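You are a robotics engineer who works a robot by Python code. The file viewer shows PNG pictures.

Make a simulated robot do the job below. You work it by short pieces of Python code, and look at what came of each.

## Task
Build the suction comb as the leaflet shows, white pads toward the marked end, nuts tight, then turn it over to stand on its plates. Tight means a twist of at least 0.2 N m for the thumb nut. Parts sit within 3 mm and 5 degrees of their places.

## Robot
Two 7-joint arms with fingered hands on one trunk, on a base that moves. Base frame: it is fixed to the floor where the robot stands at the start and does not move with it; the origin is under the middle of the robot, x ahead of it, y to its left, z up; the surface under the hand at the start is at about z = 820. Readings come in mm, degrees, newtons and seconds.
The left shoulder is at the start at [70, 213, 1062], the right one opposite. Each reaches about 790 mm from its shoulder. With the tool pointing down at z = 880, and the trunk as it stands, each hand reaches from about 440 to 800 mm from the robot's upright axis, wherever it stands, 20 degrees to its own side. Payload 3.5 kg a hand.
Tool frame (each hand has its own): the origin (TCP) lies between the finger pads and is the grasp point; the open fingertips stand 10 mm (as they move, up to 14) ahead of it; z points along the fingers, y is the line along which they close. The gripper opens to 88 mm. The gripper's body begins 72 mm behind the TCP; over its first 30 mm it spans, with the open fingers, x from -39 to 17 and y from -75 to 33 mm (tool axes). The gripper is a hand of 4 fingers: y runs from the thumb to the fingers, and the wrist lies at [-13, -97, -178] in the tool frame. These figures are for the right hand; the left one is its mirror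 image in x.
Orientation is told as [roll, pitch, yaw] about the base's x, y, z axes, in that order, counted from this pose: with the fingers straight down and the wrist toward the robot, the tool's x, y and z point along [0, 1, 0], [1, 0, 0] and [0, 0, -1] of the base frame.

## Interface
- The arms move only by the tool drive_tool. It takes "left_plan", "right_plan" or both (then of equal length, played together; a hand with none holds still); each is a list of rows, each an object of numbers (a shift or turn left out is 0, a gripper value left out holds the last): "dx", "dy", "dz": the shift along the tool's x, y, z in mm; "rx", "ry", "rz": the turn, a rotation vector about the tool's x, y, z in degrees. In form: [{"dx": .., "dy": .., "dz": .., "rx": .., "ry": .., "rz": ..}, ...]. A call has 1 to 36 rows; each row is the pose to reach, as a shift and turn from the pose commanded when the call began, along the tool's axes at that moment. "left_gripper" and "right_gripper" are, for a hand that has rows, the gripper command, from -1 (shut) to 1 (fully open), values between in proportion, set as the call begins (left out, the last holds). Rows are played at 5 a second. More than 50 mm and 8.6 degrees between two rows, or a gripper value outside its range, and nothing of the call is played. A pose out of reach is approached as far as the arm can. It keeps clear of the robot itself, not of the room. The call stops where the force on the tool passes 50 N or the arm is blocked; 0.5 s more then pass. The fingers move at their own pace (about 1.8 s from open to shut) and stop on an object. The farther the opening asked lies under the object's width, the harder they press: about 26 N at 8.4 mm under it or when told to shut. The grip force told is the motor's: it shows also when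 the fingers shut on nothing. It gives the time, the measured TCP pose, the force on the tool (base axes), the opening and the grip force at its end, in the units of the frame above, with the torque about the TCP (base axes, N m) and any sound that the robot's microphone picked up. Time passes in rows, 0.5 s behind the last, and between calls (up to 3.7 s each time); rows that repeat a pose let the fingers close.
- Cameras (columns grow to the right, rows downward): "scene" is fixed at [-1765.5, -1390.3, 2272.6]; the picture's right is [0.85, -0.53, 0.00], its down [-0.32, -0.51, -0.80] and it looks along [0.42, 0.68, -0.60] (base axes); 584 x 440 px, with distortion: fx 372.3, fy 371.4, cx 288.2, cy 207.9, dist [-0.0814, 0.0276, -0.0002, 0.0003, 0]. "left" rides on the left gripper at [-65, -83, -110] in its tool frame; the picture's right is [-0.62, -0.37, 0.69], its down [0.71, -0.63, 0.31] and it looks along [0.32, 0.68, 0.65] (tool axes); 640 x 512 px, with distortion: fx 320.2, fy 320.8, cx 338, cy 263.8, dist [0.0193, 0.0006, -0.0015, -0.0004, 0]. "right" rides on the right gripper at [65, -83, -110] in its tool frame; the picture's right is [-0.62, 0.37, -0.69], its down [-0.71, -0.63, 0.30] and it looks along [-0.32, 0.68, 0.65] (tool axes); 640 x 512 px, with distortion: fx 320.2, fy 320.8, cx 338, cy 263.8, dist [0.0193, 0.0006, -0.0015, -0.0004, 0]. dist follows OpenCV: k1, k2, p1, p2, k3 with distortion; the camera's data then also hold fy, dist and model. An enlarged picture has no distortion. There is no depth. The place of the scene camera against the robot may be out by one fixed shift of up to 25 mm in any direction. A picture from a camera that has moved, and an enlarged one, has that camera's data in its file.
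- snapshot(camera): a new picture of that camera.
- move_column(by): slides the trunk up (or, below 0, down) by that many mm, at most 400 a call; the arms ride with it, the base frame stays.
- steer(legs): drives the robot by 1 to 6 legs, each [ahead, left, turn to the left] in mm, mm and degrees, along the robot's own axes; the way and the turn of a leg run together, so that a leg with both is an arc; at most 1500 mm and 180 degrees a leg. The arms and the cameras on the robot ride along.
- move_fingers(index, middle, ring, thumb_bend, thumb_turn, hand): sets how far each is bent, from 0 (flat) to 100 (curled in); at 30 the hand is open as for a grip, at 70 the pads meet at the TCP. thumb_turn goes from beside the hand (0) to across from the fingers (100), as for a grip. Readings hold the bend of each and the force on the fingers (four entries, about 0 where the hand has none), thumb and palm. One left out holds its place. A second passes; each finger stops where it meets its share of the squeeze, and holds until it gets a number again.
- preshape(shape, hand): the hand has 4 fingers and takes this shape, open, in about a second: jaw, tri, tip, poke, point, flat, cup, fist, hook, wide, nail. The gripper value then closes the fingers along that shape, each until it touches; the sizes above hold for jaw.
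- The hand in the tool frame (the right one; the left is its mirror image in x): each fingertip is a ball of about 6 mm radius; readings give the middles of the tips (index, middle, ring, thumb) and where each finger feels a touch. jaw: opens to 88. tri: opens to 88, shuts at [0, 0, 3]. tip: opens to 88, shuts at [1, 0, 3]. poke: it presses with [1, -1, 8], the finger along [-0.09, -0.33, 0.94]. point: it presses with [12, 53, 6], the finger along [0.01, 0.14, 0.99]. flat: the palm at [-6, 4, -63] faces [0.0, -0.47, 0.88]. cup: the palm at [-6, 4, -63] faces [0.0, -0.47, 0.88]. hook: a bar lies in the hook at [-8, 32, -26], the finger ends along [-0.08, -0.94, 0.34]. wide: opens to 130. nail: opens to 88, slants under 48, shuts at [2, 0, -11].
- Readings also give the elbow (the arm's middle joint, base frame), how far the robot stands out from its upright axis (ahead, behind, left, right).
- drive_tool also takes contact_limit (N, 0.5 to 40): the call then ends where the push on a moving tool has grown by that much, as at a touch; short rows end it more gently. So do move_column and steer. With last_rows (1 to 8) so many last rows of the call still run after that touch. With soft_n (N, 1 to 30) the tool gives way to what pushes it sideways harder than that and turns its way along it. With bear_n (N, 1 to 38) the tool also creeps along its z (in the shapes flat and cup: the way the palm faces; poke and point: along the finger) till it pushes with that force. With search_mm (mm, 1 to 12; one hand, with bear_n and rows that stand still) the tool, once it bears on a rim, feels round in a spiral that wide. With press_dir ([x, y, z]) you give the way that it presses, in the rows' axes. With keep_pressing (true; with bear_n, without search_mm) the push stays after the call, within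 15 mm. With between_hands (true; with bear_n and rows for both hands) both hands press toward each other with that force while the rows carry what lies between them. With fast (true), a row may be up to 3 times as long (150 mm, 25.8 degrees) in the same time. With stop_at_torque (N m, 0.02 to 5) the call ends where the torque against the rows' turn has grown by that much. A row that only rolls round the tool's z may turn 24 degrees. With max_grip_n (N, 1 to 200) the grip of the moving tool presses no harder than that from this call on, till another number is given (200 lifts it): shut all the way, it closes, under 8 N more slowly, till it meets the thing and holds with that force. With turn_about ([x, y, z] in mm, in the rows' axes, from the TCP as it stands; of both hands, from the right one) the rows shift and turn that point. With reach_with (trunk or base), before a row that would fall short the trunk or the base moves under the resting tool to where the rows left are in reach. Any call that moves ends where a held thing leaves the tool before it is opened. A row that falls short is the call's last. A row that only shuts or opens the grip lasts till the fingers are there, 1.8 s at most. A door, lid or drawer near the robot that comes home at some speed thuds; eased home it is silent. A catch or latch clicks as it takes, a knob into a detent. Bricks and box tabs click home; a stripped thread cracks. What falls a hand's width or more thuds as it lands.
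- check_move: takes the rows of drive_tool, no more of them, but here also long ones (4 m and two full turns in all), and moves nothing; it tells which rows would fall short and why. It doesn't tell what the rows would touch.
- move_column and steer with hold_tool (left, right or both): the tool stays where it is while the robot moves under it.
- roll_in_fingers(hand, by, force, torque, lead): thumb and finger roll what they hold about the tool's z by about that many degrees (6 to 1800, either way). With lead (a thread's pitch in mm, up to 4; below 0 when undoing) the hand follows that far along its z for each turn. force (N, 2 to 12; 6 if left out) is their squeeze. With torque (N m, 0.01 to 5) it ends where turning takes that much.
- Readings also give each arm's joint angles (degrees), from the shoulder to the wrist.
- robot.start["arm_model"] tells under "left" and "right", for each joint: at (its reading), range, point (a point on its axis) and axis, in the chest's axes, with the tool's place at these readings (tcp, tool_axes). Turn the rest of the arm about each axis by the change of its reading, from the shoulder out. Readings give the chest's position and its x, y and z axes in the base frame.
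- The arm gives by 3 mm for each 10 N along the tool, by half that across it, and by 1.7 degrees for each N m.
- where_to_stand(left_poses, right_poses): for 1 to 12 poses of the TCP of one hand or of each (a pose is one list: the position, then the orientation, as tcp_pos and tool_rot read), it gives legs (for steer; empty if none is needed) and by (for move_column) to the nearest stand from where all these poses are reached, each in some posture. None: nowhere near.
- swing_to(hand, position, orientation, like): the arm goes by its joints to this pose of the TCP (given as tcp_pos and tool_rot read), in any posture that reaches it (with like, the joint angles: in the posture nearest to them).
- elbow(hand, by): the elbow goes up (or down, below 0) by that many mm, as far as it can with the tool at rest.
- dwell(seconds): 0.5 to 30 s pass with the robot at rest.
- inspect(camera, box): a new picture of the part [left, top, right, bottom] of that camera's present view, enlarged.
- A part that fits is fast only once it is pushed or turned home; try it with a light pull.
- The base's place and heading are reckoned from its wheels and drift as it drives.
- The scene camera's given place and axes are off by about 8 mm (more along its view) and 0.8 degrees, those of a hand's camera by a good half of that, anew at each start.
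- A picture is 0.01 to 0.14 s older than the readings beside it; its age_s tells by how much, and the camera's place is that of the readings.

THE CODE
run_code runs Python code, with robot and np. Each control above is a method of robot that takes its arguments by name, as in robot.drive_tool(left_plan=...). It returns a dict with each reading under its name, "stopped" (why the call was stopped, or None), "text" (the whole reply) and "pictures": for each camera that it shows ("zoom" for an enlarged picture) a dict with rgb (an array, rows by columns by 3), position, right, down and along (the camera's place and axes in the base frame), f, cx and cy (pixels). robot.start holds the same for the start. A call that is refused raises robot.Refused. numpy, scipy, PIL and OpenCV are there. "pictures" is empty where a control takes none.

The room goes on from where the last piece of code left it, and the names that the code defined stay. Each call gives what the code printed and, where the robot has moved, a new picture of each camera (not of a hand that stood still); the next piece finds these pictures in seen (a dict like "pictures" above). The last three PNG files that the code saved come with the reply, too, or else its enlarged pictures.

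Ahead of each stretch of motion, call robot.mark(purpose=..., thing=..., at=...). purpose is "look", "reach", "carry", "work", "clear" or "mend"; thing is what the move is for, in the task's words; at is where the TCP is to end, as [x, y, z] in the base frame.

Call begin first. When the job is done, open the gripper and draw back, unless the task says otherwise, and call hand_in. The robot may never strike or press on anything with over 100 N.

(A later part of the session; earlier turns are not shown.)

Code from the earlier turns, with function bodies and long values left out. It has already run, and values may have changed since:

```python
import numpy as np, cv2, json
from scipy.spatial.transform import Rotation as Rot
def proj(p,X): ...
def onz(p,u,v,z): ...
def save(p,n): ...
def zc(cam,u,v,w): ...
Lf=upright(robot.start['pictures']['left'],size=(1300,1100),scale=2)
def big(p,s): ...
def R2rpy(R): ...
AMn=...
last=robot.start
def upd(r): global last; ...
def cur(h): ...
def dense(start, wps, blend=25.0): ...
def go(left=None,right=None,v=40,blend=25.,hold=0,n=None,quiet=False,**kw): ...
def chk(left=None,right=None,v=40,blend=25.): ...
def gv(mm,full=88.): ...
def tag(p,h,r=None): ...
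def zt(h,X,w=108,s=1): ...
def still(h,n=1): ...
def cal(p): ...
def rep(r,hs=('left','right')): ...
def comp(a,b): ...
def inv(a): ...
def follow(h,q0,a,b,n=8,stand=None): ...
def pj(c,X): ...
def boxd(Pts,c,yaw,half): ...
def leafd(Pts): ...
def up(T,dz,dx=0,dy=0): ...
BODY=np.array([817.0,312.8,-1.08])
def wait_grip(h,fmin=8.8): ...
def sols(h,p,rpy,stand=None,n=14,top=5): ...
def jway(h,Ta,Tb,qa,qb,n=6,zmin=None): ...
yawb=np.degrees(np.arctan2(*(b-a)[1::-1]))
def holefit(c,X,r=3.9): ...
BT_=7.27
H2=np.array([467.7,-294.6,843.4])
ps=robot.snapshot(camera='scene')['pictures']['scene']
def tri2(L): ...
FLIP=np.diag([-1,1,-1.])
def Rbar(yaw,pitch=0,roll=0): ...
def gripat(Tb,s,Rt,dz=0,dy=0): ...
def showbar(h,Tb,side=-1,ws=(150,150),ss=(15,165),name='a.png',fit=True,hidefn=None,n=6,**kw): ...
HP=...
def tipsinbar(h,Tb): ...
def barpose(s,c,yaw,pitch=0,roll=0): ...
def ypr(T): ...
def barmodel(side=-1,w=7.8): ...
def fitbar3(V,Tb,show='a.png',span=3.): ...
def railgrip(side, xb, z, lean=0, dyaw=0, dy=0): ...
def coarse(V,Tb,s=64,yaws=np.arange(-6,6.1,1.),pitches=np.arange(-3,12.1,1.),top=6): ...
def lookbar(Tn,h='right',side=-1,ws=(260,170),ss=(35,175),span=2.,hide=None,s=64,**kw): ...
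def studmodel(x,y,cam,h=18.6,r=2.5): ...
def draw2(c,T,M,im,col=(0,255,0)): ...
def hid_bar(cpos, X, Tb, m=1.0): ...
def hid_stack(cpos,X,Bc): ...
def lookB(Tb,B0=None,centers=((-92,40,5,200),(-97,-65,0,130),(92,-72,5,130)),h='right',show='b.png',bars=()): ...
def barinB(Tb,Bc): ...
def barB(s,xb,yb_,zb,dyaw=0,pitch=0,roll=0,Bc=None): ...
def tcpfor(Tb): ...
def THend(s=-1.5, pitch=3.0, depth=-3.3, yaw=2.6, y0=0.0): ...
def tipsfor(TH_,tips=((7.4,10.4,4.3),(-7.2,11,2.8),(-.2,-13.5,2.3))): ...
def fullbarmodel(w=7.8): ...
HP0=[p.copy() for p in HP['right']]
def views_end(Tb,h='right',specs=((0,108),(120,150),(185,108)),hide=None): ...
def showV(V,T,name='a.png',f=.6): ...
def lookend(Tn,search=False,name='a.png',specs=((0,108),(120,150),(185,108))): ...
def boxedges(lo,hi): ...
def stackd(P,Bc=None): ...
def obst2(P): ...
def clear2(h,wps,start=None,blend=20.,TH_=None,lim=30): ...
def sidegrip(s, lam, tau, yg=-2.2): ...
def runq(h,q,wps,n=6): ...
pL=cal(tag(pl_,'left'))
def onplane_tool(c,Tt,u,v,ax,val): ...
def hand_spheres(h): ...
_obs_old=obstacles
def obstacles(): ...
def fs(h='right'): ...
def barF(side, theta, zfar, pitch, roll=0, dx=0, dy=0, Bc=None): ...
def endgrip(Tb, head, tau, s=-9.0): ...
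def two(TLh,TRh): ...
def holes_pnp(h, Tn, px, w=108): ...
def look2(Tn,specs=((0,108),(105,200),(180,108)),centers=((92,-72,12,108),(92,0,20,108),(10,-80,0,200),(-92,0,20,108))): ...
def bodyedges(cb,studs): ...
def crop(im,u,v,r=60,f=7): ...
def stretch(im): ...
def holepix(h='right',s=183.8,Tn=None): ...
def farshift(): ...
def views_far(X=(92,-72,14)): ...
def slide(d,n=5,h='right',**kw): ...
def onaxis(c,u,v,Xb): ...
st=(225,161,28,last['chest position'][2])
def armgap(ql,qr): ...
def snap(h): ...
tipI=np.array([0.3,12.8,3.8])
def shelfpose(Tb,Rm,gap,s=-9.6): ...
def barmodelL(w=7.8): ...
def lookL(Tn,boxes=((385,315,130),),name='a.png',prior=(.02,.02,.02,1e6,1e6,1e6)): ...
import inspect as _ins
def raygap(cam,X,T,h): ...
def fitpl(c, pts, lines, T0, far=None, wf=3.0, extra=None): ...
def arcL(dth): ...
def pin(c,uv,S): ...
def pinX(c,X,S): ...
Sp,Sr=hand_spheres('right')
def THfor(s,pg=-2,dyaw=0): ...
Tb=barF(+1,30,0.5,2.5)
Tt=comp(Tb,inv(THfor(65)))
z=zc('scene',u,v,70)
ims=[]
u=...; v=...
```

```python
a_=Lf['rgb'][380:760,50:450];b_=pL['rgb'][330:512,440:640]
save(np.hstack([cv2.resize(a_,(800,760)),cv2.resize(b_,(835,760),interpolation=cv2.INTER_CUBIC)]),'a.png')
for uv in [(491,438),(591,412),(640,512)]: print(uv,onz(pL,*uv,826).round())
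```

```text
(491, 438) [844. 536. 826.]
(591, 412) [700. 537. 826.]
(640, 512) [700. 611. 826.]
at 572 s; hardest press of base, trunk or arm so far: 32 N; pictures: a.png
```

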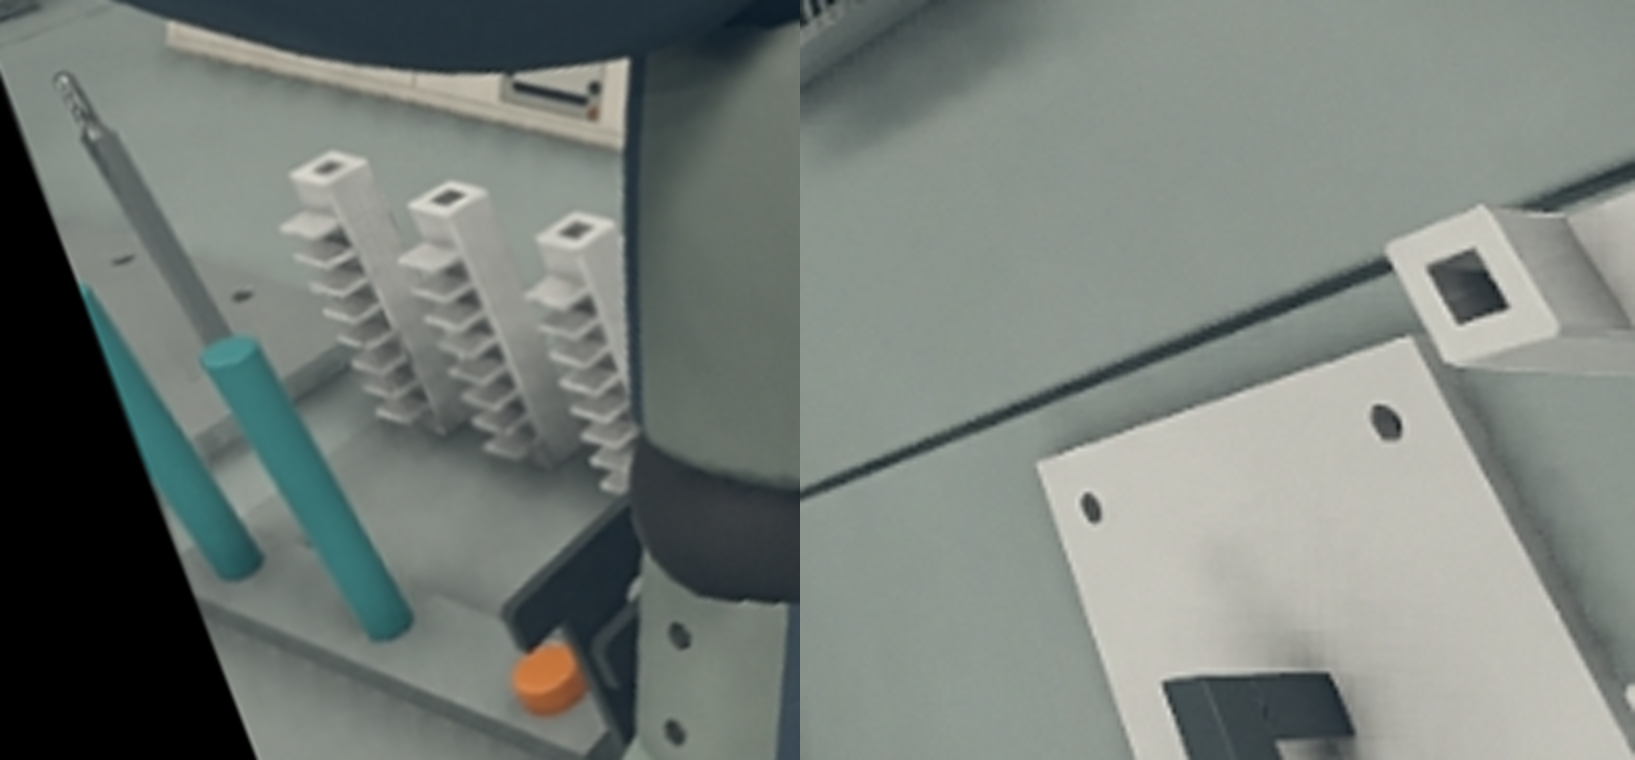

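```python
for top,foot in [((214.5,463),(262,590)),((273.5,478.5),(316,606)),((337.5,495),None)]:
    if foot is not None:
        Fp=onz(Lf,*foot,820);print('foot',Fp.round(),'top',onaxis(Lf,*top,Fp))
    print([onz(Lf,*top,z_).round() for z_ in (920,940)])
print(tri2([(Lf,(337.5,495)),(pL,(600,398.5))]),[onz(pL,600,398.5,z_).round() for z_ in (920,940)])
for top,foot in [((166,557),(243,688))]:
    Fp=onz(Lf,*foot,832);print('teal',Fp.round(),onaxis(Lf,*top,Fp))
print('orange',onz(Lf,323,715,840).round())
```

```text
foot [592. 726. 820.] top [  7.02  -3.56 115.55]
[array([615., 753., 920.]), array([595., 714., 940.])]
foot [597. 671. 820.] top [  5.76  -3.37 114.99]
[array([618., 693., 920.]), array([598., 659., 940.])]
[array([622., 633., 920.]), array([601., 604., 940.])]
(array([578.07, 562.51, 970.66]), [6.2, 6.2]) [array([620., 549., 920.]), array([607., 554., 940.])]
teal [510. 636. 832.] [ -0.39   0.15 110.87]
orange [513. 563. 840.]
at 572 s; hardest press of base, trunk or arm so far: 32 N; pictures: none, as the robot has not moved
```

```python
print(last['chest position'],st,tipI)
_obs2=obstacles
def obstacles():
    return [(('posts',(604,640,878),4,(14,98,59)) if o[0]=='posts' else o) for o in _obs2()]
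def obst2(P):
    o={n:boxd(P,*a) for n,*a in obstacles() if n in('tray','posts','table','rackbase')}
    o['body']=boxd(P,(BODY[0],BODY[1],836),BODY[2],(104.3,80,16));o['stack']=stackd(P);o['leaflet']=leafd(P)
    o['wplate']=boxd(P,(772,640,826),0,(72,104,8));o['teal']=boxd(P,(508,680,882),0,(10,54,62));return o
st=(225.7,161,28,last['chest position'][2])
Tb2=(np.array(H2,float),Rbar(yawb))
for s in (58,64):
    Tg=gripat(Tb2,s,Rbar(yawb,-2,0)@FLIP);print(Tg[0],R2rpy(Tg[1]))
sols('right',Tg[0],R2rpy(Tg[1]))
for s in (58,64):
  for th in (28,32,36):
   for pt in (2.5,6.5):
    Tb=barF(+1,th,0.5,pt);Tt=comp(Tb,inv(THfor(s,pg=-2+2.5)));P=Tt[0]+Sp@Tt[1].T;o=obst2(P)
    print(s,th,pt,Tt[0].round(),R2rpy(Tt[1]).round(),{n:(round((d-Sr).min()),int((d-Sr).argmin())) for n,d in o.items() if (d-Sr).min()<25},'near end',(Tb[0]+Tb[1]@[-12.6,7.8,-BT_]).round())
```

```text
[226.7, 160.4, 1242.1] (225, 161, 28, 1254.2) [ 0.3 12.8  3.8]
[ 525.52 -291.72  842.96] [-2.    0.   92.86]
[ 531.51 -291.42  842.96] [-2.    0.   92.86]
    35 [   8.  101.   65.   79.  -45.  -51. -137.] [ 509. -264. 1269.]
    18 [ 139.   83.  -80.   74.  -66.  -43. -124.] [ 532. -254. 1244.]
    16 [ 95. 120.  50.  73.  68. -43. 155.] [ 398. -291. 1213.]
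58 28 2.5 [801. 444. 857.] [ 3.  0. 61.] {'stack': (-6, 20)} near end [743. 485. 853.]
58 28 6.5 [802. 443. 866.] [ 7.  0. 61.] {'stack': (-6, 20)} near end [743. 485. 867.]
58 32 2.5 [805. 451. 857.] [ 3.  0. 57.] {'stack': (2, 20)} near end [750. 497. 853.]
58 32 6.5 [806. 451. 866.] [ 7.  0. 57.] {'stack': (1, 20)} near end [751. 496. 867.]
58 36 2.5 [810. 459. 857.] [ 3.  0. 53.] {'stack': (7, 21)} near end [758. 507. 853.]
58 36 6.5 [811. 458. 866.] [ 7.  0. 53.] {'stack': (8, 20)} near end [759. 507. 867.]
64 28 2.5 [806. 441. 857.] [ 3.  0. 61.] {'stack': (-8, 20)} near end [743. 485. 853.]
64 28 6.5 [807. 440. 865.] [ 7.  0. 61.] {'stack': (-8, 20)} near end [743. 485. 867.]
64 32 2.5 [810. 448. 857.] [ 3.  0. 57.] {'stack': (-1, 20)} near end [750. 497. 853.]
64 32 6.5 [811. 447. 865.] [ 7.  0. 57.] {'stack': (-2, 20)} near end [751. 496. 867.]
64 36 2.5 [815. 455. 857.] [ 3.  0. 53.] {'stack': (6, 21)} near end [758. 507. 853.]
64 36 6.5 [816. 454. 865.] [ 7.  0. 53.] {'stack': (4, 20)} near end [759. 507. 867.]
at 572 s; hardest press of base, trunk or arm so far: 32 N; pictures: none, as the robot has not moved
```

```python
Tg=gripat(Tb2,64,Rbar(yawb-2.0,-3,0)@FLIP)
Tpre=(Tg[0]+[0,0,32],Tg[1])
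qa=np.array(last['right_joint angles']);Tup=(cur('right')[0]+[-10,-25,45],cur('right')[1])
qup=follow('right',qa,cur('right'),Tup)[0]
Thi=(Tg[0]+[10,20,90],Tg[1])
ws=jway('right',Tup,Thi,qup,[132,70,-62,95,-36,-48,-155],n=8)
for w_ in ws: print(w_[0].round(),R2rpy(w_[1]).round())
wR=[Tup]+list(ws)+[Tpre]
print(clear2('right',wR,blend=20,lim=40));runq('right',qa,[cur('right')]+wR)
def palmup(head,tau=8): return Rbar(head,tau,0)@np.array([(0,-1,0),(0,0,-1),(1,0,0)],float).T
TLw=(np.array([700,485,885.]),palmup(10))
wL=[(np.array([672,290,895.]),palmup(-25)),(np.array([675,420,900.]),palmup(0)),TLw]
print(clear2('left',wL,lim=40));runq('left',np.array(last['left_joint angles']),[cur('left')]+wL)
print(AMn['left']['rg'])
```

```text
joint travel [  39.    4. -129.   -9.  -93.  -26. -189.] arm clear {}
[779. 142. 935.] [  5.  67. -79.]
[762.  98. 913.] [ 29.  63. -40.]
[740.  45. 897.] [ 41.  53. -12.]
[713. -14. 885.] [43. 41.  7.]
[683. -76. 880.] [40. 29. 23.]
[ 649. -136.  881.] [33. 17. 39.]
[ 614. -191.  890.] [23.  8. 55.]
[ 578. -237.  907.] [10.  2. 72.]
[ 541. -271.  933.] [-3. -0. 91.]
{('hand', 'tray'): (np.float64(0.6), 0.37, 4)}
   [779. 142. 935.] [  5.  67. -79.] [118  60  27 101  22 -20  64] 16 43 0.0
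   [779. 142. 935.] [  5.  67. -79.] [111  65  39 101  31 -18  60] 12 43 0.0
   [762.  98. 913.] [ 29.  63. -40.] [107  72  41  99  32 -20  30] 30 44 0.0
   [740.  45. 897.] [ 41.  53. -12.] [105  80  42  97  34 -22   0] 30 45 0.0
   [713. -14. 885.] [43. 41.  7.] [102  89  46  95  38 -25 -32] 32 46 0.0
   [683. -76. 880.] [40. 29. 23.] [ 94  98  55  94  43 -28 -64] 32 41 0.0
   [ 649. -136.  881.] [33. 17. 39.] [ 78 105  67  94  42 -33 -92] 29 40 0.0
   [ 614. -191.  890.] [23.  8. 55.] [  53  112   79   96   29  -42 -115] 26 35 0.0
   [ 578. -237.  907.] [10.  2. 72.] [  13  117   84   98  -15  -49 -122] 45 30 0.0
   [ 541. -271.  933.] [-3. -0. 91.] [  -9  117   76   95  -53  -50 -133] 39 30 0.0
   [ 531. -291.  875.] [-3. -0. 91.] [  -2  105   70   83  -54  -49 -132] 12 30 0.0
{('hand', 'table'): (np.float64(17.1), 0.0, 6), ('hand', 'rackbase'): (np.float64(2.7), 0.0, 14), ('hand', 'body'): (np.float64(16.7), 0.0, 0)}
   [672. 290. 895.] [  0.  82. 155.] [ 68  21  74 104  21  37  91] 9 39 0.0
   [675. 420. 900.] [  0.  82. 180.] [ 66  32  80 107  24  49 103] 13 37 0.0
   [700. 485. 885.] [   0.   82. -170.] [ 64  32  84  96  23  47 104] 10 39 0.0
[[ -66.  170.]
 [ -23.  147.]
 [-147.  147.]
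 [   2.  144.]
 [ -84.   84.]
 [-115.  115.]
 [-172.  172.]]
at 572 s; hardest press of base, trunk or arm so far: 32 N; pictures: none, as the robot has not moved
```

```python
wR=[(np.array([*w_[0][:2],max(w_[0][2],925)]),w_[1]) for w_ in ws[1:-1]]
wR=[Tup]+wR+[((Thi[0]+[0,-8,-15]),Thi[1]),Tpre]
wL=[(np.array([684,280,895.]),palmup(-27)),(np.array([682,420,900.]),palmup(0)),TLw]
print(clear2('right',wR,blend=25,lim=40),clear2('left',wL,lim=40))
chk(left=wL,right=wR,v=44)
```

```text
{('hand', 'tray'): (np.float64(39.2), 0.33, 4)} {('hand', 'table'): (np.float64(17.1), 0.0, 6), ('hand', 'rackbase'): (np.float64(2.7), 0.0, 14), ('hand', 'body'): (np.float64(16.7), 0.0, 0)}
rows 27
every row is in reach
left fingertips at the last pose, as now bent (base frame): [[703.0, 484.0, 871.0], [664.0, 470.0, 892.0], [660.0, 455.0, 896.0], [705.0, 485.0, 895.0]]
right fingertips at the last pose, as now bent (base frame): [[526.0, -276.0, 872.0], [540.0, -275.0, 872.0], [552.0, -299.0, 924.0], [534.0, -313.0, 873.0]]
at 572 s; hardest press of base, trunk or arm so far: 32 N; pictures: scene
```

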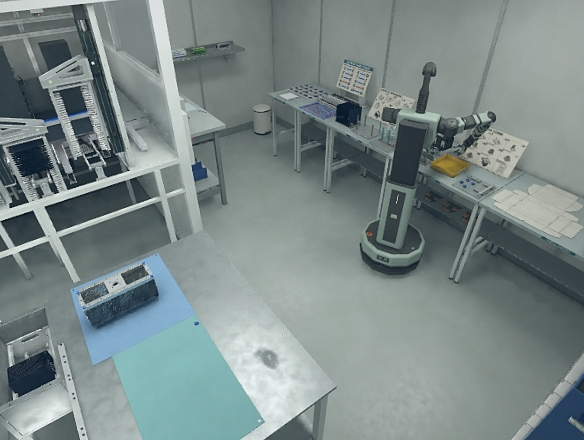

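```python
print([round(np.degrees(Rot.from_matrix(cur('right')[1].T@w_[1]).magnitude())) for w_ in wR])
robot.mark(purpose='reach',thing='second bar',at=Tg[0].round().tolist())
r=go(left=wL,right=wR,v=42,right_gripper=gv(28),left_gripper=gv(22),max_grip_n=12)
fs('right');fs('left')
```

```text
[0, 21, 42, 64, 86, 108, 130, 153, 176, 176]
t 578.4 stopped: None 
  left [702.2, 484.2, 882.8] [0.6, 82.1, -169.3] F [0.8, 0.3, -0.3] T [0.02, 0.0, -0.02] op 22.8 gf 0.2 q [69, 31, 77, 96, 22, 46, 109]
  right [534.1, -292.4, 874.7] [-3.1, 0.1, 91.1] F [0.4, -0.9, -0.7] T [0.01, 0.0, -0.01] op 25.9 gf 0.2 q [150, 78, -93, 78, -70, -43, -123]
  >> ['hardest press of base, trunk or arm so far: 32 N']
  t 578.4 [57.0, 57.0, 95.0, 58.0, 100.0] [[7.0, 20.0, 3.0], [-6.3, 19.7, 3.7], [-21.5, -6.1, -47.2], [-0.8, -21.1, 2.9]] 25.9 0.2 [0.0, 0.0, 0.0, 0.0, 0.1, 0.0]
  t 578.4 [60.0, 93.0, 95.0, 60.0, 100.0] [[-1.0, 17.4, 3.5], [6.4, -2.8, -40.0], [20.8, -6.5, -46.4], [1.0, -16.8, 2.0]] 22.8 0.2 [0.0, 0.0, 0.1, 0.0, 0.0, 0.0]
at 578 s; hardest press of base, trunk or arm so far: 32 N; pictures: scene, right, left
```

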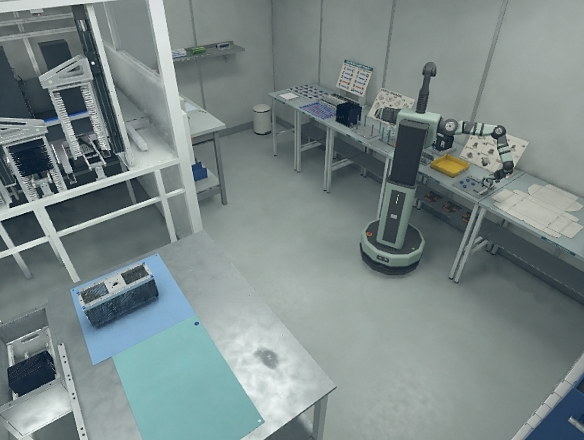

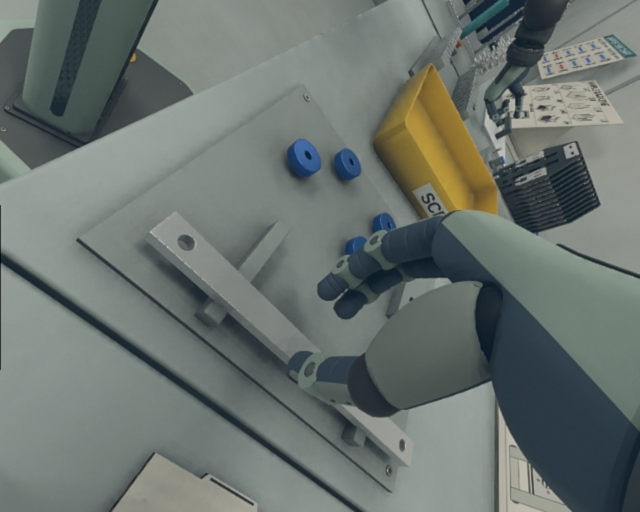

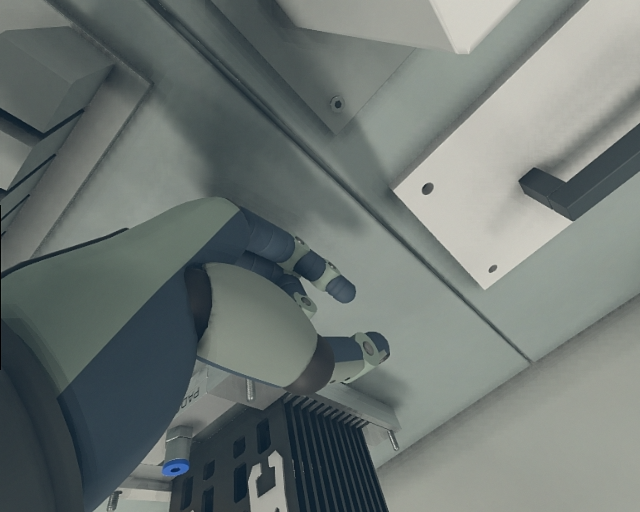

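```python
print(type(HP0),len(HP0));HP1=HP['right'];HP['right']=HP0 if not isinstance(HP0,dict) else HP0['right']
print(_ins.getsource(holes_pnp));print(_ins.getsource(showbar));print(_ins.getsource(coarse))
cn=cal(zt('right',Tb2[0],108,1.5));cf=cal(zt('right',Tb2[0]+Tb2[1]@[183.8,0,0],108,1.5))
save(np.hstack([cn['rgb'],cf['rgb']]),'a.png')
un,sn=holefit(cn,Tb2[0]);uf,sf=holefit(cf,Tb2[0]+Tb2[1]@[183.8,0,0]);print(un,sn,uf,sf)
Hn=onz(cn,*un,843.4);Hf=onz(cf,*uf,843.4);print(Hn,Hf,np.linalg.norm(Hf-Hn),np.degrees(np.arctan2(*(Hf-Hn)[[1,0]])))
```

```text
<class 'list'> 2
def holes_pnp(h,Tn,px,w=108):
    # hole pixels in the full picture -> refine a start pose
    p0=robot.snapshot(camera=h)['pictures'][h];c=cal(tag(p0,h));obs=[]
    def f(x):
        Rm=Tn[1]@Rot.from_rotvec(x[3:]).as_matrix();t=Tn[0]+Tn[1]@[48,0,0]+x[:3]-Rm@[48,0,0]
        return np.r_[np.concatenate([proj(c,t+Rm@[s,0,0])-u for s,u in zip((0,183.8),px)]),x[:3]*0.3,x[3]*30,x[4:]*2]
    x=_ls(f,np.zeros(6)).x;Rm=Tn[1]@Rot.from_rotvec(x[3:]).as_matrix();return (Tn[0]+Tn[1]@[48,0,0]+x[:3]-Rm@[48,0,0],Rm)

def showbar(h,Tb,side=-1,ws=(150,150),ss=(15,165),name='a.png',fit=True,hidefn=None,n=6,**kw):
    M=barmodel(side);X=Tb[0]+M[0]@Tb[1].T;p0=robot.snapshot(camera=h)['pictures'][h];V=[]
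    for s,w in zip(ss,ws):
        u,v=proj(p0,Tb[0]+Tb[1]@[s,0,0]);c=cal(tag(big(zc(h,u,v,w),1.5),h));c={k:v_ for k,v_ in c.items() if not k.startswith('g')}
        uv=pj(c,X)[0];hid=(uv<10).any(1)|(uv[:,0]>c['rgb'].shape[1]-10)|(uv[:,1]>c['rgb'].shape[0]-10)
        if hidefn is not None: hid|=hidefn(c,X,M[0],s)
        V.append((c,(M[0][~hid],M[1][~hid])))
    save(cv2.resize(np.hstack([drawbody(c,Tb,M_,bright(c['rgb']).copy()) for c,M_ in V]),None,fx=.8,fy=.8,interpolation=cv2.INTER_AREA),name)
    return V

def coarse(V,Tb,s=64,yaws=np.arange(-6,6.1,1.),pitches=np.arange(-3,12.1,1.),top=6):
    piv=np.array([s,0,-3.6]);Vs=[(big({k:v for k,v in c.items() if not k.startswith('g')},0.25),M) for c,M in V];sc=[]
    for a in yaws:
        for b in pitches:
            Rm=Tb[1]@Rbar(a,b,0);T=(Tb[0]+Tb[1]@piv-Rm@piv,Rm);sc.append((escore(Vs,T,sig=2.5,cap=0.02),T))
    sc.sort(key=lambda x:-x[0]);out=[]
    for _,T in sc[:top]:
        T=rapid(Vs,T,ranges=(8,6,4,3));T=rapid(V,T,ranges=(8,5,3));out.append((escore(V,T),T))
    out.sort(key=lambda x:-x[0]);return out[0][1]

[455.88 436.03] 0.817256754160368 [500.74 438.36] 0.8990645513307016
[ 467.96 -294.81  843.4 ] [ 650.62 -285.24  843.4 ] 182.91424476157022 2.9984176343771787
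at 578 s; hardest press of base, trunk or arm so far: 32 N; pictures: a.png
```

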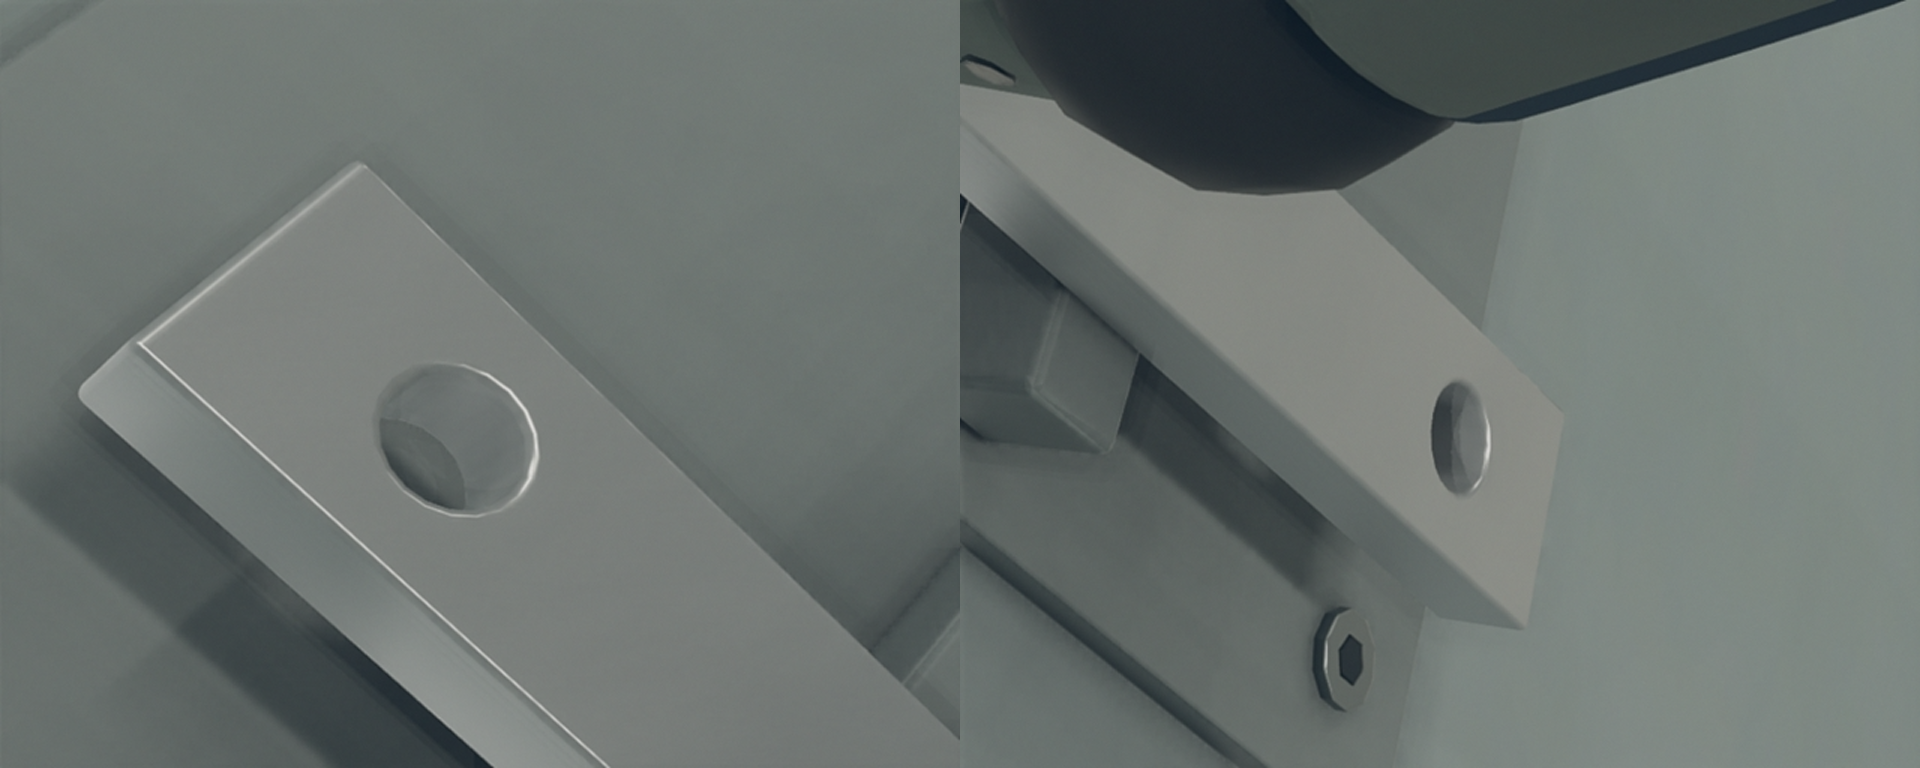

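```python
PN=cal(tag(snap('right'),'right'))
Hn=onz(cn,*un,842.7);Tb2=(Hn,Rbar(3.0));Tg=gripat(Tb2,65,Rbar(3.0-2.2,-3,0)@FLIP)
r=go(right=[Tg],v=9,hold=1)
print(Tg[0],tipsinbar('right',Tb2))
T=lookbar(Tb2,yaws=np.arange(-1,1.1,1.),pitches=np.arange(-1,1.1,1.),span=1.)
```

```text
t 579.9 stopped: None 
  right [530.4, -291.9, 844.0] [-2.9, -0.1, 91.0] F [-0.8, 0.6, -0.2] T [0.0, 0.0, -0.04] op 25.9 gf 0.1 q [150, 83, -90, 75, -65, -43, -125]
  >> ['hardest press of base, trunk or arm so far: 32 N']
[ 532.72 -291.    842.26] [[56.3, 19.5, -2.0], [69.6, 18.7, -2.0], [62.7, -21.9, -1.6]]
bar [ 466.37 -297.1   846.4 ] [ 3.39  0.65 -1.17] [0.84, 0.84, 0.72, 0.68] far [ 649.84 -286.23  844.33]
 tips [[58.3, 21.8, -4.6], [71.6, 20.9, -4.5], [64.3, -19.6, -5.0]]
 rel ypr [ 2.4   3.55 -1.15]
at 580 s; hardest press of base, trunk or arm so far: 32 N; pictures: scene, right, a.png
```

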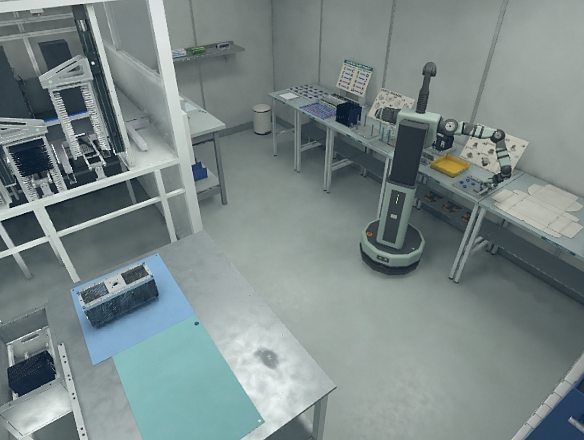

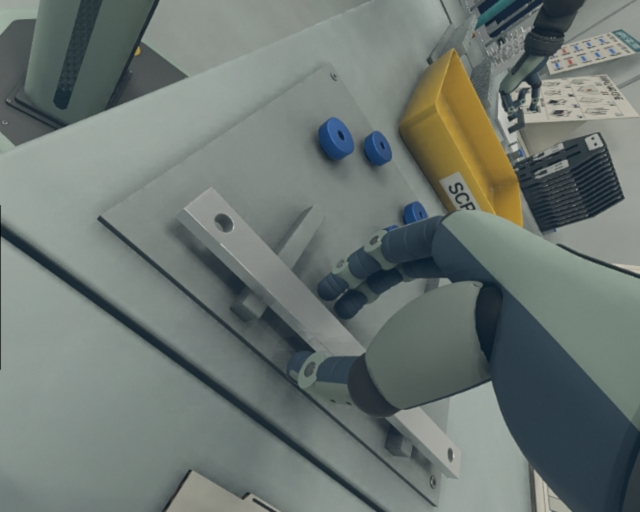

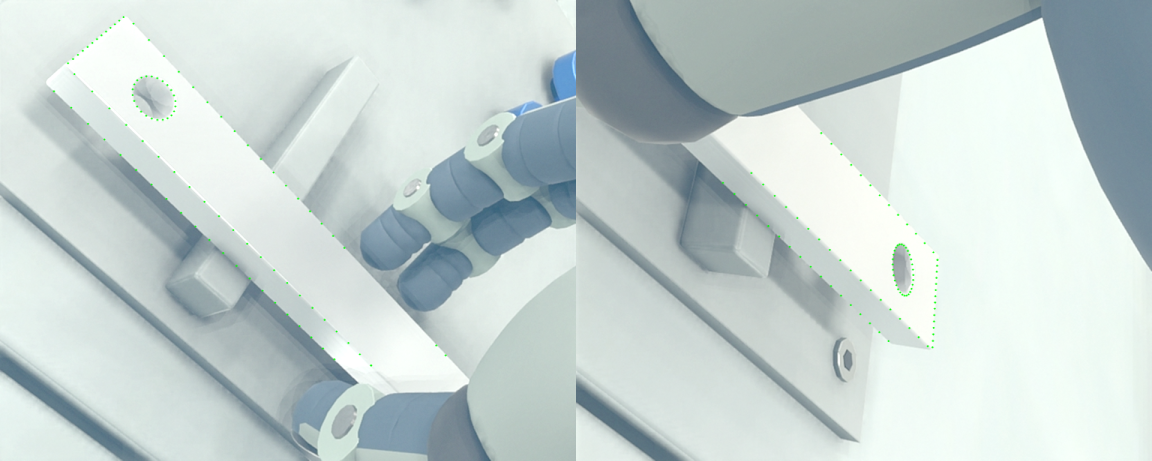

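```python
def levelbar(Tb,h='right'):
    cn=cal(zt(h,Tb[0],108,1.5));cf=cal(zt(h,Tb[0]+Tb[1]@[183.8,0,0],108,1.5))
    un,sn=holefit(cn,Tb[0]);uf,sf=holefit(cf,Tb[0]+Tb[1]@[183.8,0,0])
    zs=np.arange(Tb[0][2]-8,Tb[0][2]+8,.1);d=[abs(np.linalg.norm(onz(cf,*uf,z_)-onz(cn,*un,z_))-183.8) for z_ in zs];z_=zs[int(np.argmin(d))]
    Hn=onz(cn,*un,z_);Hf=onz(cf,*uf,z_);return (Hn,Rbar(np.degrees(np.arctan2(*(Hf-Hn)[[1,0]])))),(round(sn,2),round(sf,2))
Tl,s_=levelbar(Tb2);print(Tl[0],ypr(Tl),s_,tipsinbar('right',Tl))
u,v=proj(ps,Tg[0]);z=big(zc('scene',u,v,24),1.6);save(z,'b.png')
```

```text
[ 466.35 -295.5   844.3 ] [2.96 0.   0.  ] (np.float64(0.8), np.float64(0.87)) [[58.0, 20.5, -3.6], [71.3, 19.8, -3.6], [64.4, -20.8, -3.2]]
at 580 s; hardest press of base, trunk or arm so far: 32 N; pictures: b.png
```

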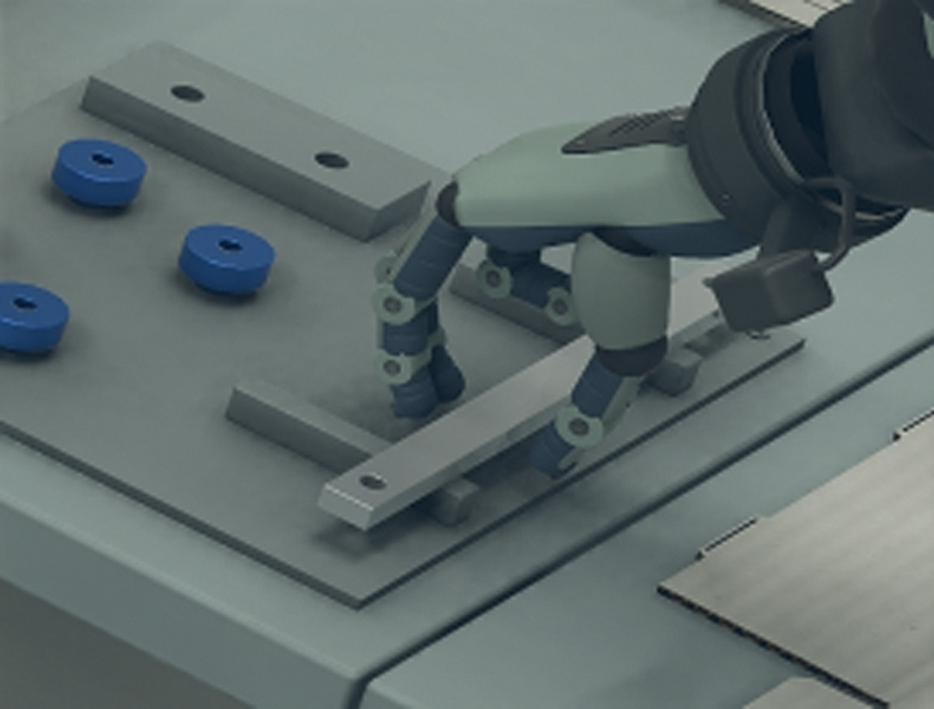

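```python
r=upd(robot.drive_tool(**still('right'),right_gripper=-1,max_grip_n=12));rep(r,['right']);fs()
wait_grip('right',10)
r=upd(robot.move_fingers(hand='right',ring=100));fs()
T1=lookbar((Tl[0],Tl[1]),yaws=np.arange(-3,3.1,1.),pitches=np.arange(-2,2.1,1.),span=1.)
```

```text
t 581.4 stopped: None 
  right [532.4, -290.7, 841.1] [-2.9, -0.1, 91.0] F [0.0, -0.7, 0.0] T [-0.02, 0.03, 0.0] op 11.1 gf 12.0 q [150, 83, -89, 75, -65, -43, -125]
  >> ['hardest press of base, trunk or arm so far: 32 N']
  t 581.4 [65.0, 65.0, 98.0, 65.0, 100.0] [[7.4, 10.3, 2.8], [-7.5, 11.1, 3.8], [-21.2, -5.8, -50.0], [0.0, -12.6, 1.6]] 11.1 12.0 [5.2, 6.5, 0.1, 0.0, 11.6, 0.0]
  t 582.4 [65.0, 65.0, 100.0, 65.0, 100.0] [[7.4, 10.3, 2.8], [-6.2, 11.0, 4.0], [-21.4, -7.7, -52.1], [1.2, -12.7, 2.1]] 9.6 11.5 [4.9, 6.9, 0.0, 0.1, 11.8, 0.0]
bar [ 467.86 -294.06  844.21] [ 2.01  0.58 -1.54] [0.83, 0.83, 0.7, 0.67] far [ 651.53 -287.62  842.35]
 tips [[57.6, 11.6, -5.4], [71.3, 12.0, -5.8], [63.4, -11.6, -4.9]]
 rel ypr [ 1.01  3.48 -1.48]
at 582 s; hardest press of base, trunk or arm so far: 32 N; pictures: scene, right, a.png
```

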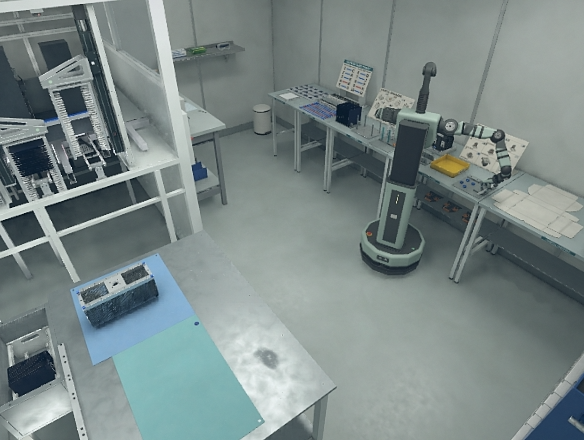

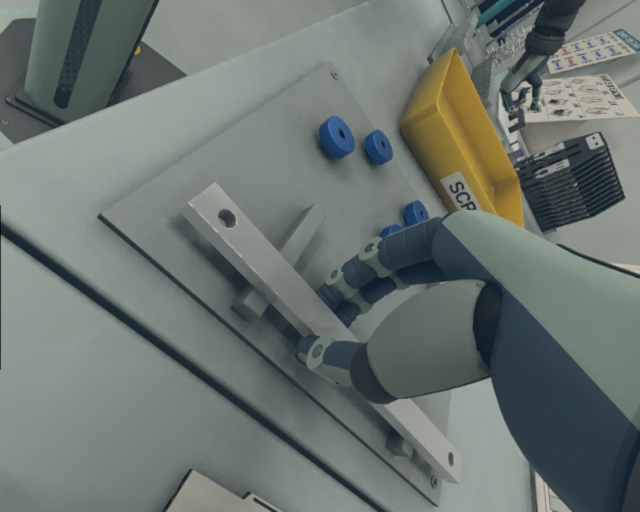

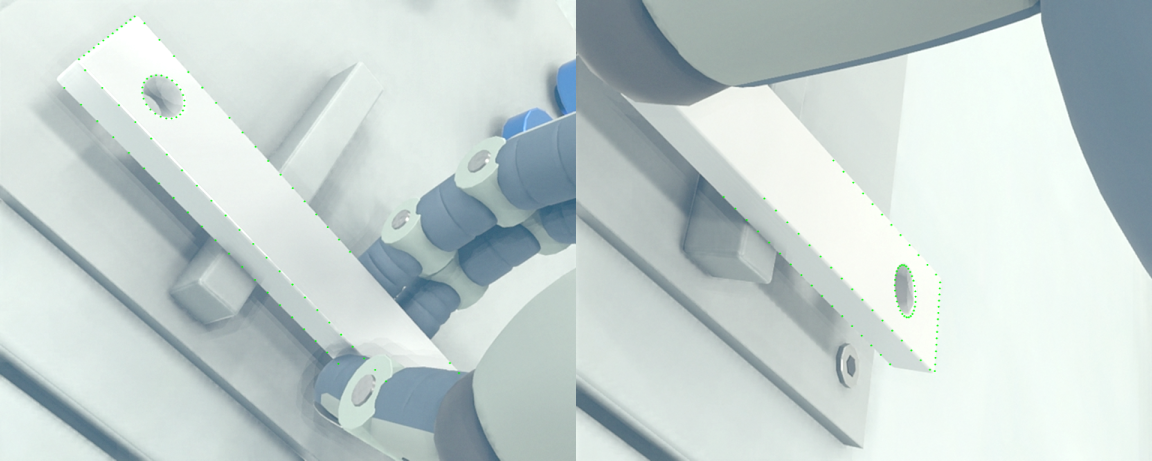

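```python
Tl1,s_=levelbar(T1);print(Tl1[0],ypr(Tl1),tipsinbar('right',Tl1));THl=comp(inv(cur('right')),Tl1);TH=comp(inv(cur('right')),T1);TH1=TH
Tb=barF(+1,40,25,1);robot.mark(purpose='carry',thing='second bar',at=tcpfor(Tb)[0].round().tolist())
r=go(right=[up(cur('right'),25)],v=8,hold=1);fs()
T2=lookbar(comp(cur('right'),TH),yaws=np.arange(-2,2.1,1.),pitches=np.arange(-1,9.1,1.),span=1.)
```

```text
[ 467.89 -292.55  842.31] [1.65 0.   0.  ] [[57.4, 10.3, -4.4], [71.1, 10.8, -4.9], [63.3, -12.8, -3.4]]
t 583.7 stopped: None 
  right [532.3, -292.3, 867.5] [-2.9, 0.0, 91.0] F [-0.1, 0.0, -1.0] T [-0.01, 0.02, 0.01] op 9.5 gf 11.7 q [149, 80, -92, 78, -69, -42, -123]
  >> ['hardest press of base, trunk or arm so far: 32 N']
  t 583.7 [66.0, 64.0, 100.0, 65.0, 100.0] [[7.4, 10.3, 2.8], [-6.2, 11.8, 3.7], [-21.4, -7.7, -52.1], [0.4, -12.1, 2.2]] 9.5 11.7 [5.3, 6.3, 0.0, 0.0, 11.6, 0.0]
bar [ 468.42 -296.74  878.4 ] [ 2.81  7.21 -2.24] [0.68, 0.68, 0.66, 0.56] far [ 650.55 -287.8   855.34]
 tips [[58.4, 12.1, -6.3], [72.0, 13.1, -4.8], [64.5, -10.6, -5.5]]
 rel ypr [ 1.82 10.1  -2.15]
at 584 s; hardest press of base, trunk or arm so far: 32 N; pictures: scene, right, a.png
```

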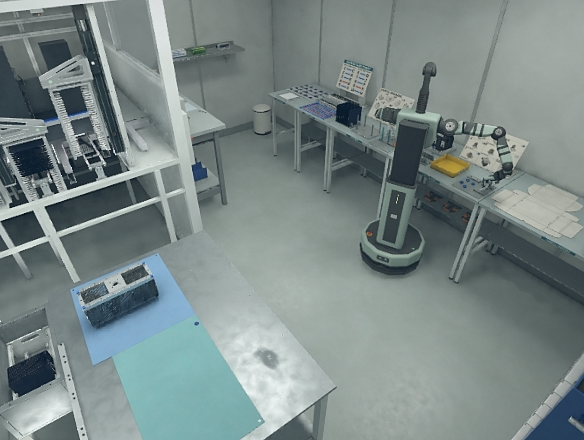

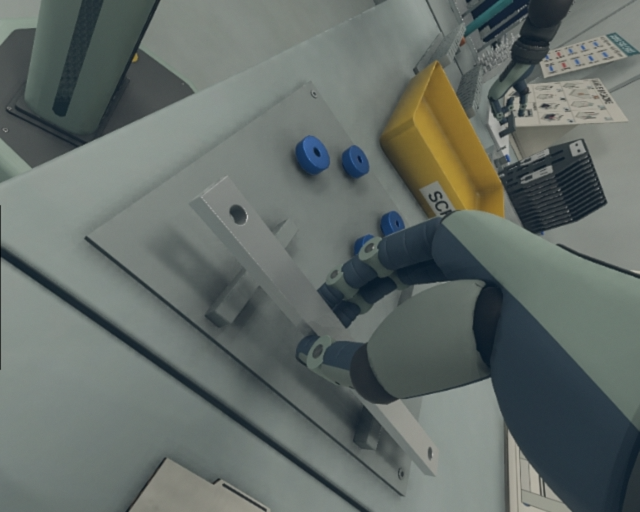

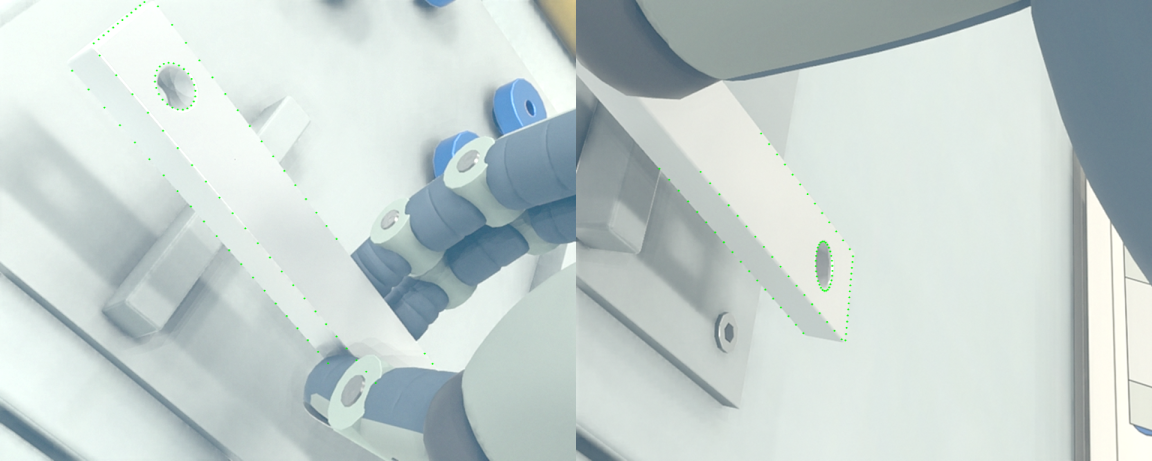

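```python
T3=lookbar(T2,yaws=np.arange(-1,1.1,1.),pitches=np.arange(-1,3.1,1.),span=1.)
TH=comp(inv(cur('right')),T3)
for th in (34,38,42):
  for pt in (2,6):
    Tb=barF(+1,th,0.5,pt);Tt=tcpfor(Tb);P=Tt[0]+Sp@Tt[1].T;o=obst2(P)
    print(th,pt,Tt[0].round(),R2rpy(Tt[1]).round(),{n:(round((d-Sr).min()),int((d-Sr).argmin())) for n,d in o.items() if (d-Sr).min()<25},'near end',(Tb[0]+Tb[1]@[-12.6,7.8,-BT_]).round(),two(TLw,Tt),two(cur('left'),Tt))
u,v=proj(ps,cur('right')[0]+[0,-40,80]);z=big(zc('scene',u,v,34),1.6);im=z['rgb'].copy()
d0=np.array(proj(ps,np.array([467.9,-292.5,842.3])))
for p_,r_ in zip(cur('right')[0]+Sp@cur('right')[1].T,Sr):
    uv,C=pj(z,p_[None]);cv2.circle(im,tuple(uv[0].round().astype(int)),int(r_*z['f']/C[0,2]),(255,0,0),1)
save(im,'b.png')
```

```text
bar [ 468.37 -296.85  878.54] [ 2.84  7.23 -2.28] [0.69, 0.69, 0.67, 0.57] far [ 650.49 -287.82  855.4 ]
 tips [[58.5, 12.2, -6.4], [72.1, 13.2, -4.9], [64.6, -10.5, -5.6]]
 rel ypr [ 1.85 10.13 -2.18]
34 2 [814. 452. 853.] [-8. -2. 53.] {'table': (23, 0), 'stack': (9, 21)} near end [754. 502. 852.] (np.float64(31.7), (np.int64(17), np.int64(22))) (np.float64(30.6), (np.int64(17), np.int64(22)))
34 6 [815. 452. 862.] [-4. -2. 53.] {'stack': (9, 20)} near end [755. 502. 865.] (np.float64(45.1), (np.int64(17), np.int64(22))) (np.float64(44.4), (np.int64(17), np.int64(22)))
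38 2 [819. 459. 853.] [-8. -2. 49.] {'table': (23, 0), 'stack': (15, 21)} near end [763. 513. 852.] (np.float64(23.5), (np.int64(17), np.int64(22))) (np.float64(22.4), (np.int64(17), np.int64(22)))
38 6 [820. 458. 862.] [-4. -2. 49.] {'stack': (15, 21)} near end [764. 512. 865.] (np.float64(37.8), (np.int64(17), np.int64(22))) (np.float64(37.1), (np.int64(17), np.int64(22)))
42 2 [825. 465. 853.] [-8. -2. 45.] {'table': (23, 0), 'stack': (23, 21)} near end [772. 523. 852.] (np.float64(20.0), (np.int64(17), np.int64(22))) (np.float64(19.0), (np.int64(17), np.int64(22)))
42 6 [825. 464. 862.] [-4. -2. 45.] {'stack': (21, 21)} near end [773. 522. 865.] (np.float64(34.2), (np.int64(17), np.int64(22))) (np.float64(33.6), (np.int64(17), np.int64(22)))
at 584 s; hardest press of base, trunk or arm so far: 32 N; pictures: a.png, b.png
```

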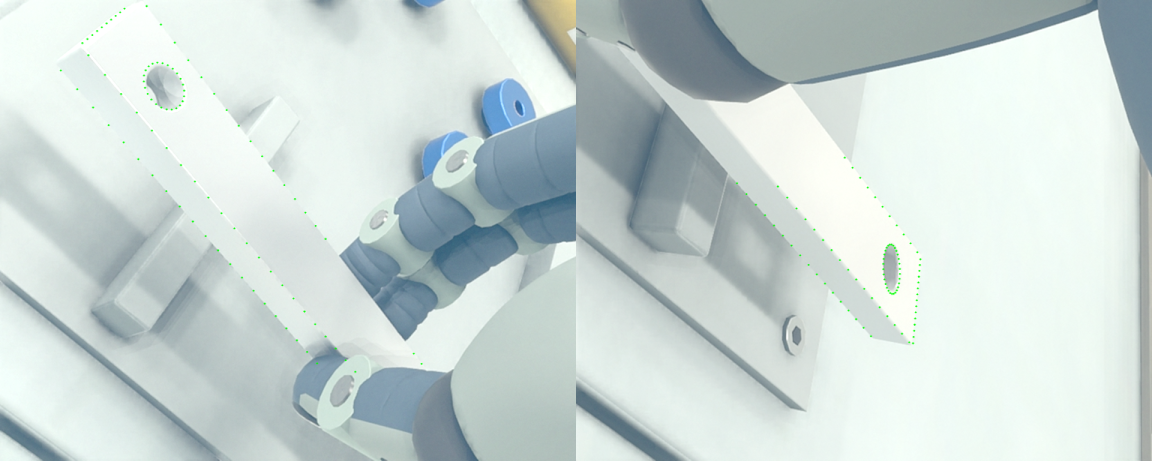

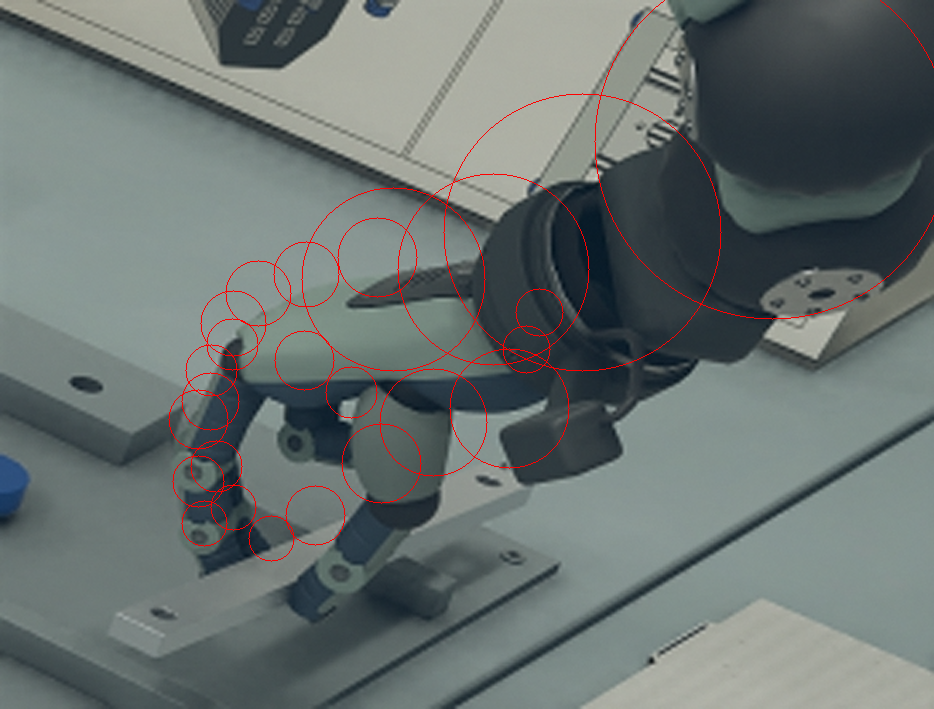

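```python
def barat(p,yaw,pitch=2):
    Rm=Rbar(yaw,pitch,0)@TH[1].T;return (np.array(p,float),Rm)
Tend=tcpfor(barF(+1,39,34,2));Tfin=tcpfor(barF(+1,39,0.5,2))
wR=[barat((545,-262,915),2,4),barat((620,-90,960),-2),barat((715,160,1022),-12),barat((775,350,1030),-28),(Tend[0]+[-8,-6,115],Tend[1]),Tend]
print(clear2('right',wR,blend=30,TH_=TH,lim=45))
runq('right',np.array(last['right_joint angles']),[cur('right')]+wR+[Tfin])
X=dense(cur('right'),wR,30);print(min(two(cur('left'),(x[:3],Rot.from_quat(x[3:]).as_matrix()))[0] for x in X[::10]))
chk(right=wR+[Tfin],v=40,blend=30)
```

```text
{('hand', 'table'): (np.float64(37.1), 0.0, 0), ('bar', 'table'): (np.float64(26.3), 0.0, 87), ('hand', 'stack'): (np.float64(36.2), 0.7, 0), ('bar', 'stack'): (np.float64(18.6), 0.94, 73), ('bar', 'body'): (np.float64(26.0), 1.0, 85)}
   [ 545. -262.  915.] [-6. -2. 90.] [ 145   71  -93   89  -77  -39 -124] 23 7 0.0
   [620. -90. 960.] [-8. -2. 86.] [ 139   42  -71  126  -63  -22 -125] 37 11 0.0
   [ 715.  160. 1022.] [-8. -2. 76.] [142   7 -26 129 -45   7 -71] 55 9 0.0
   [ 775.  350. 1030.] [-8. -2. 60.] [128  13  30 100  17   6 -40] 63 18 0.0
   [ 812.  454. 1002.] [-8. -2. 48.] [104   2  56  62  43   5 -46] 40 25 0.0
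   [820. 460. 887.] [-8. -2. 48.] [ 84  -2  63  44  36  12 -62] 21 21 0.0
   [820. 460. 853.] [-8. -2. 48.] [ 77  -3  68  36  33  13 -70] 9 20 0.0
48.4
rows 28
every row is in reach
right fingertips at the last pose, as now bent (base frame): [[825.0, 472.0, 851.0], [835.0, 464.0, 852.0], [826.0, 443.0, 908.0], [815.0, 451.0, 852.0]]
at 584 s; hardest press of base, trunk or arm so far: 32 N; pictures: scene
```

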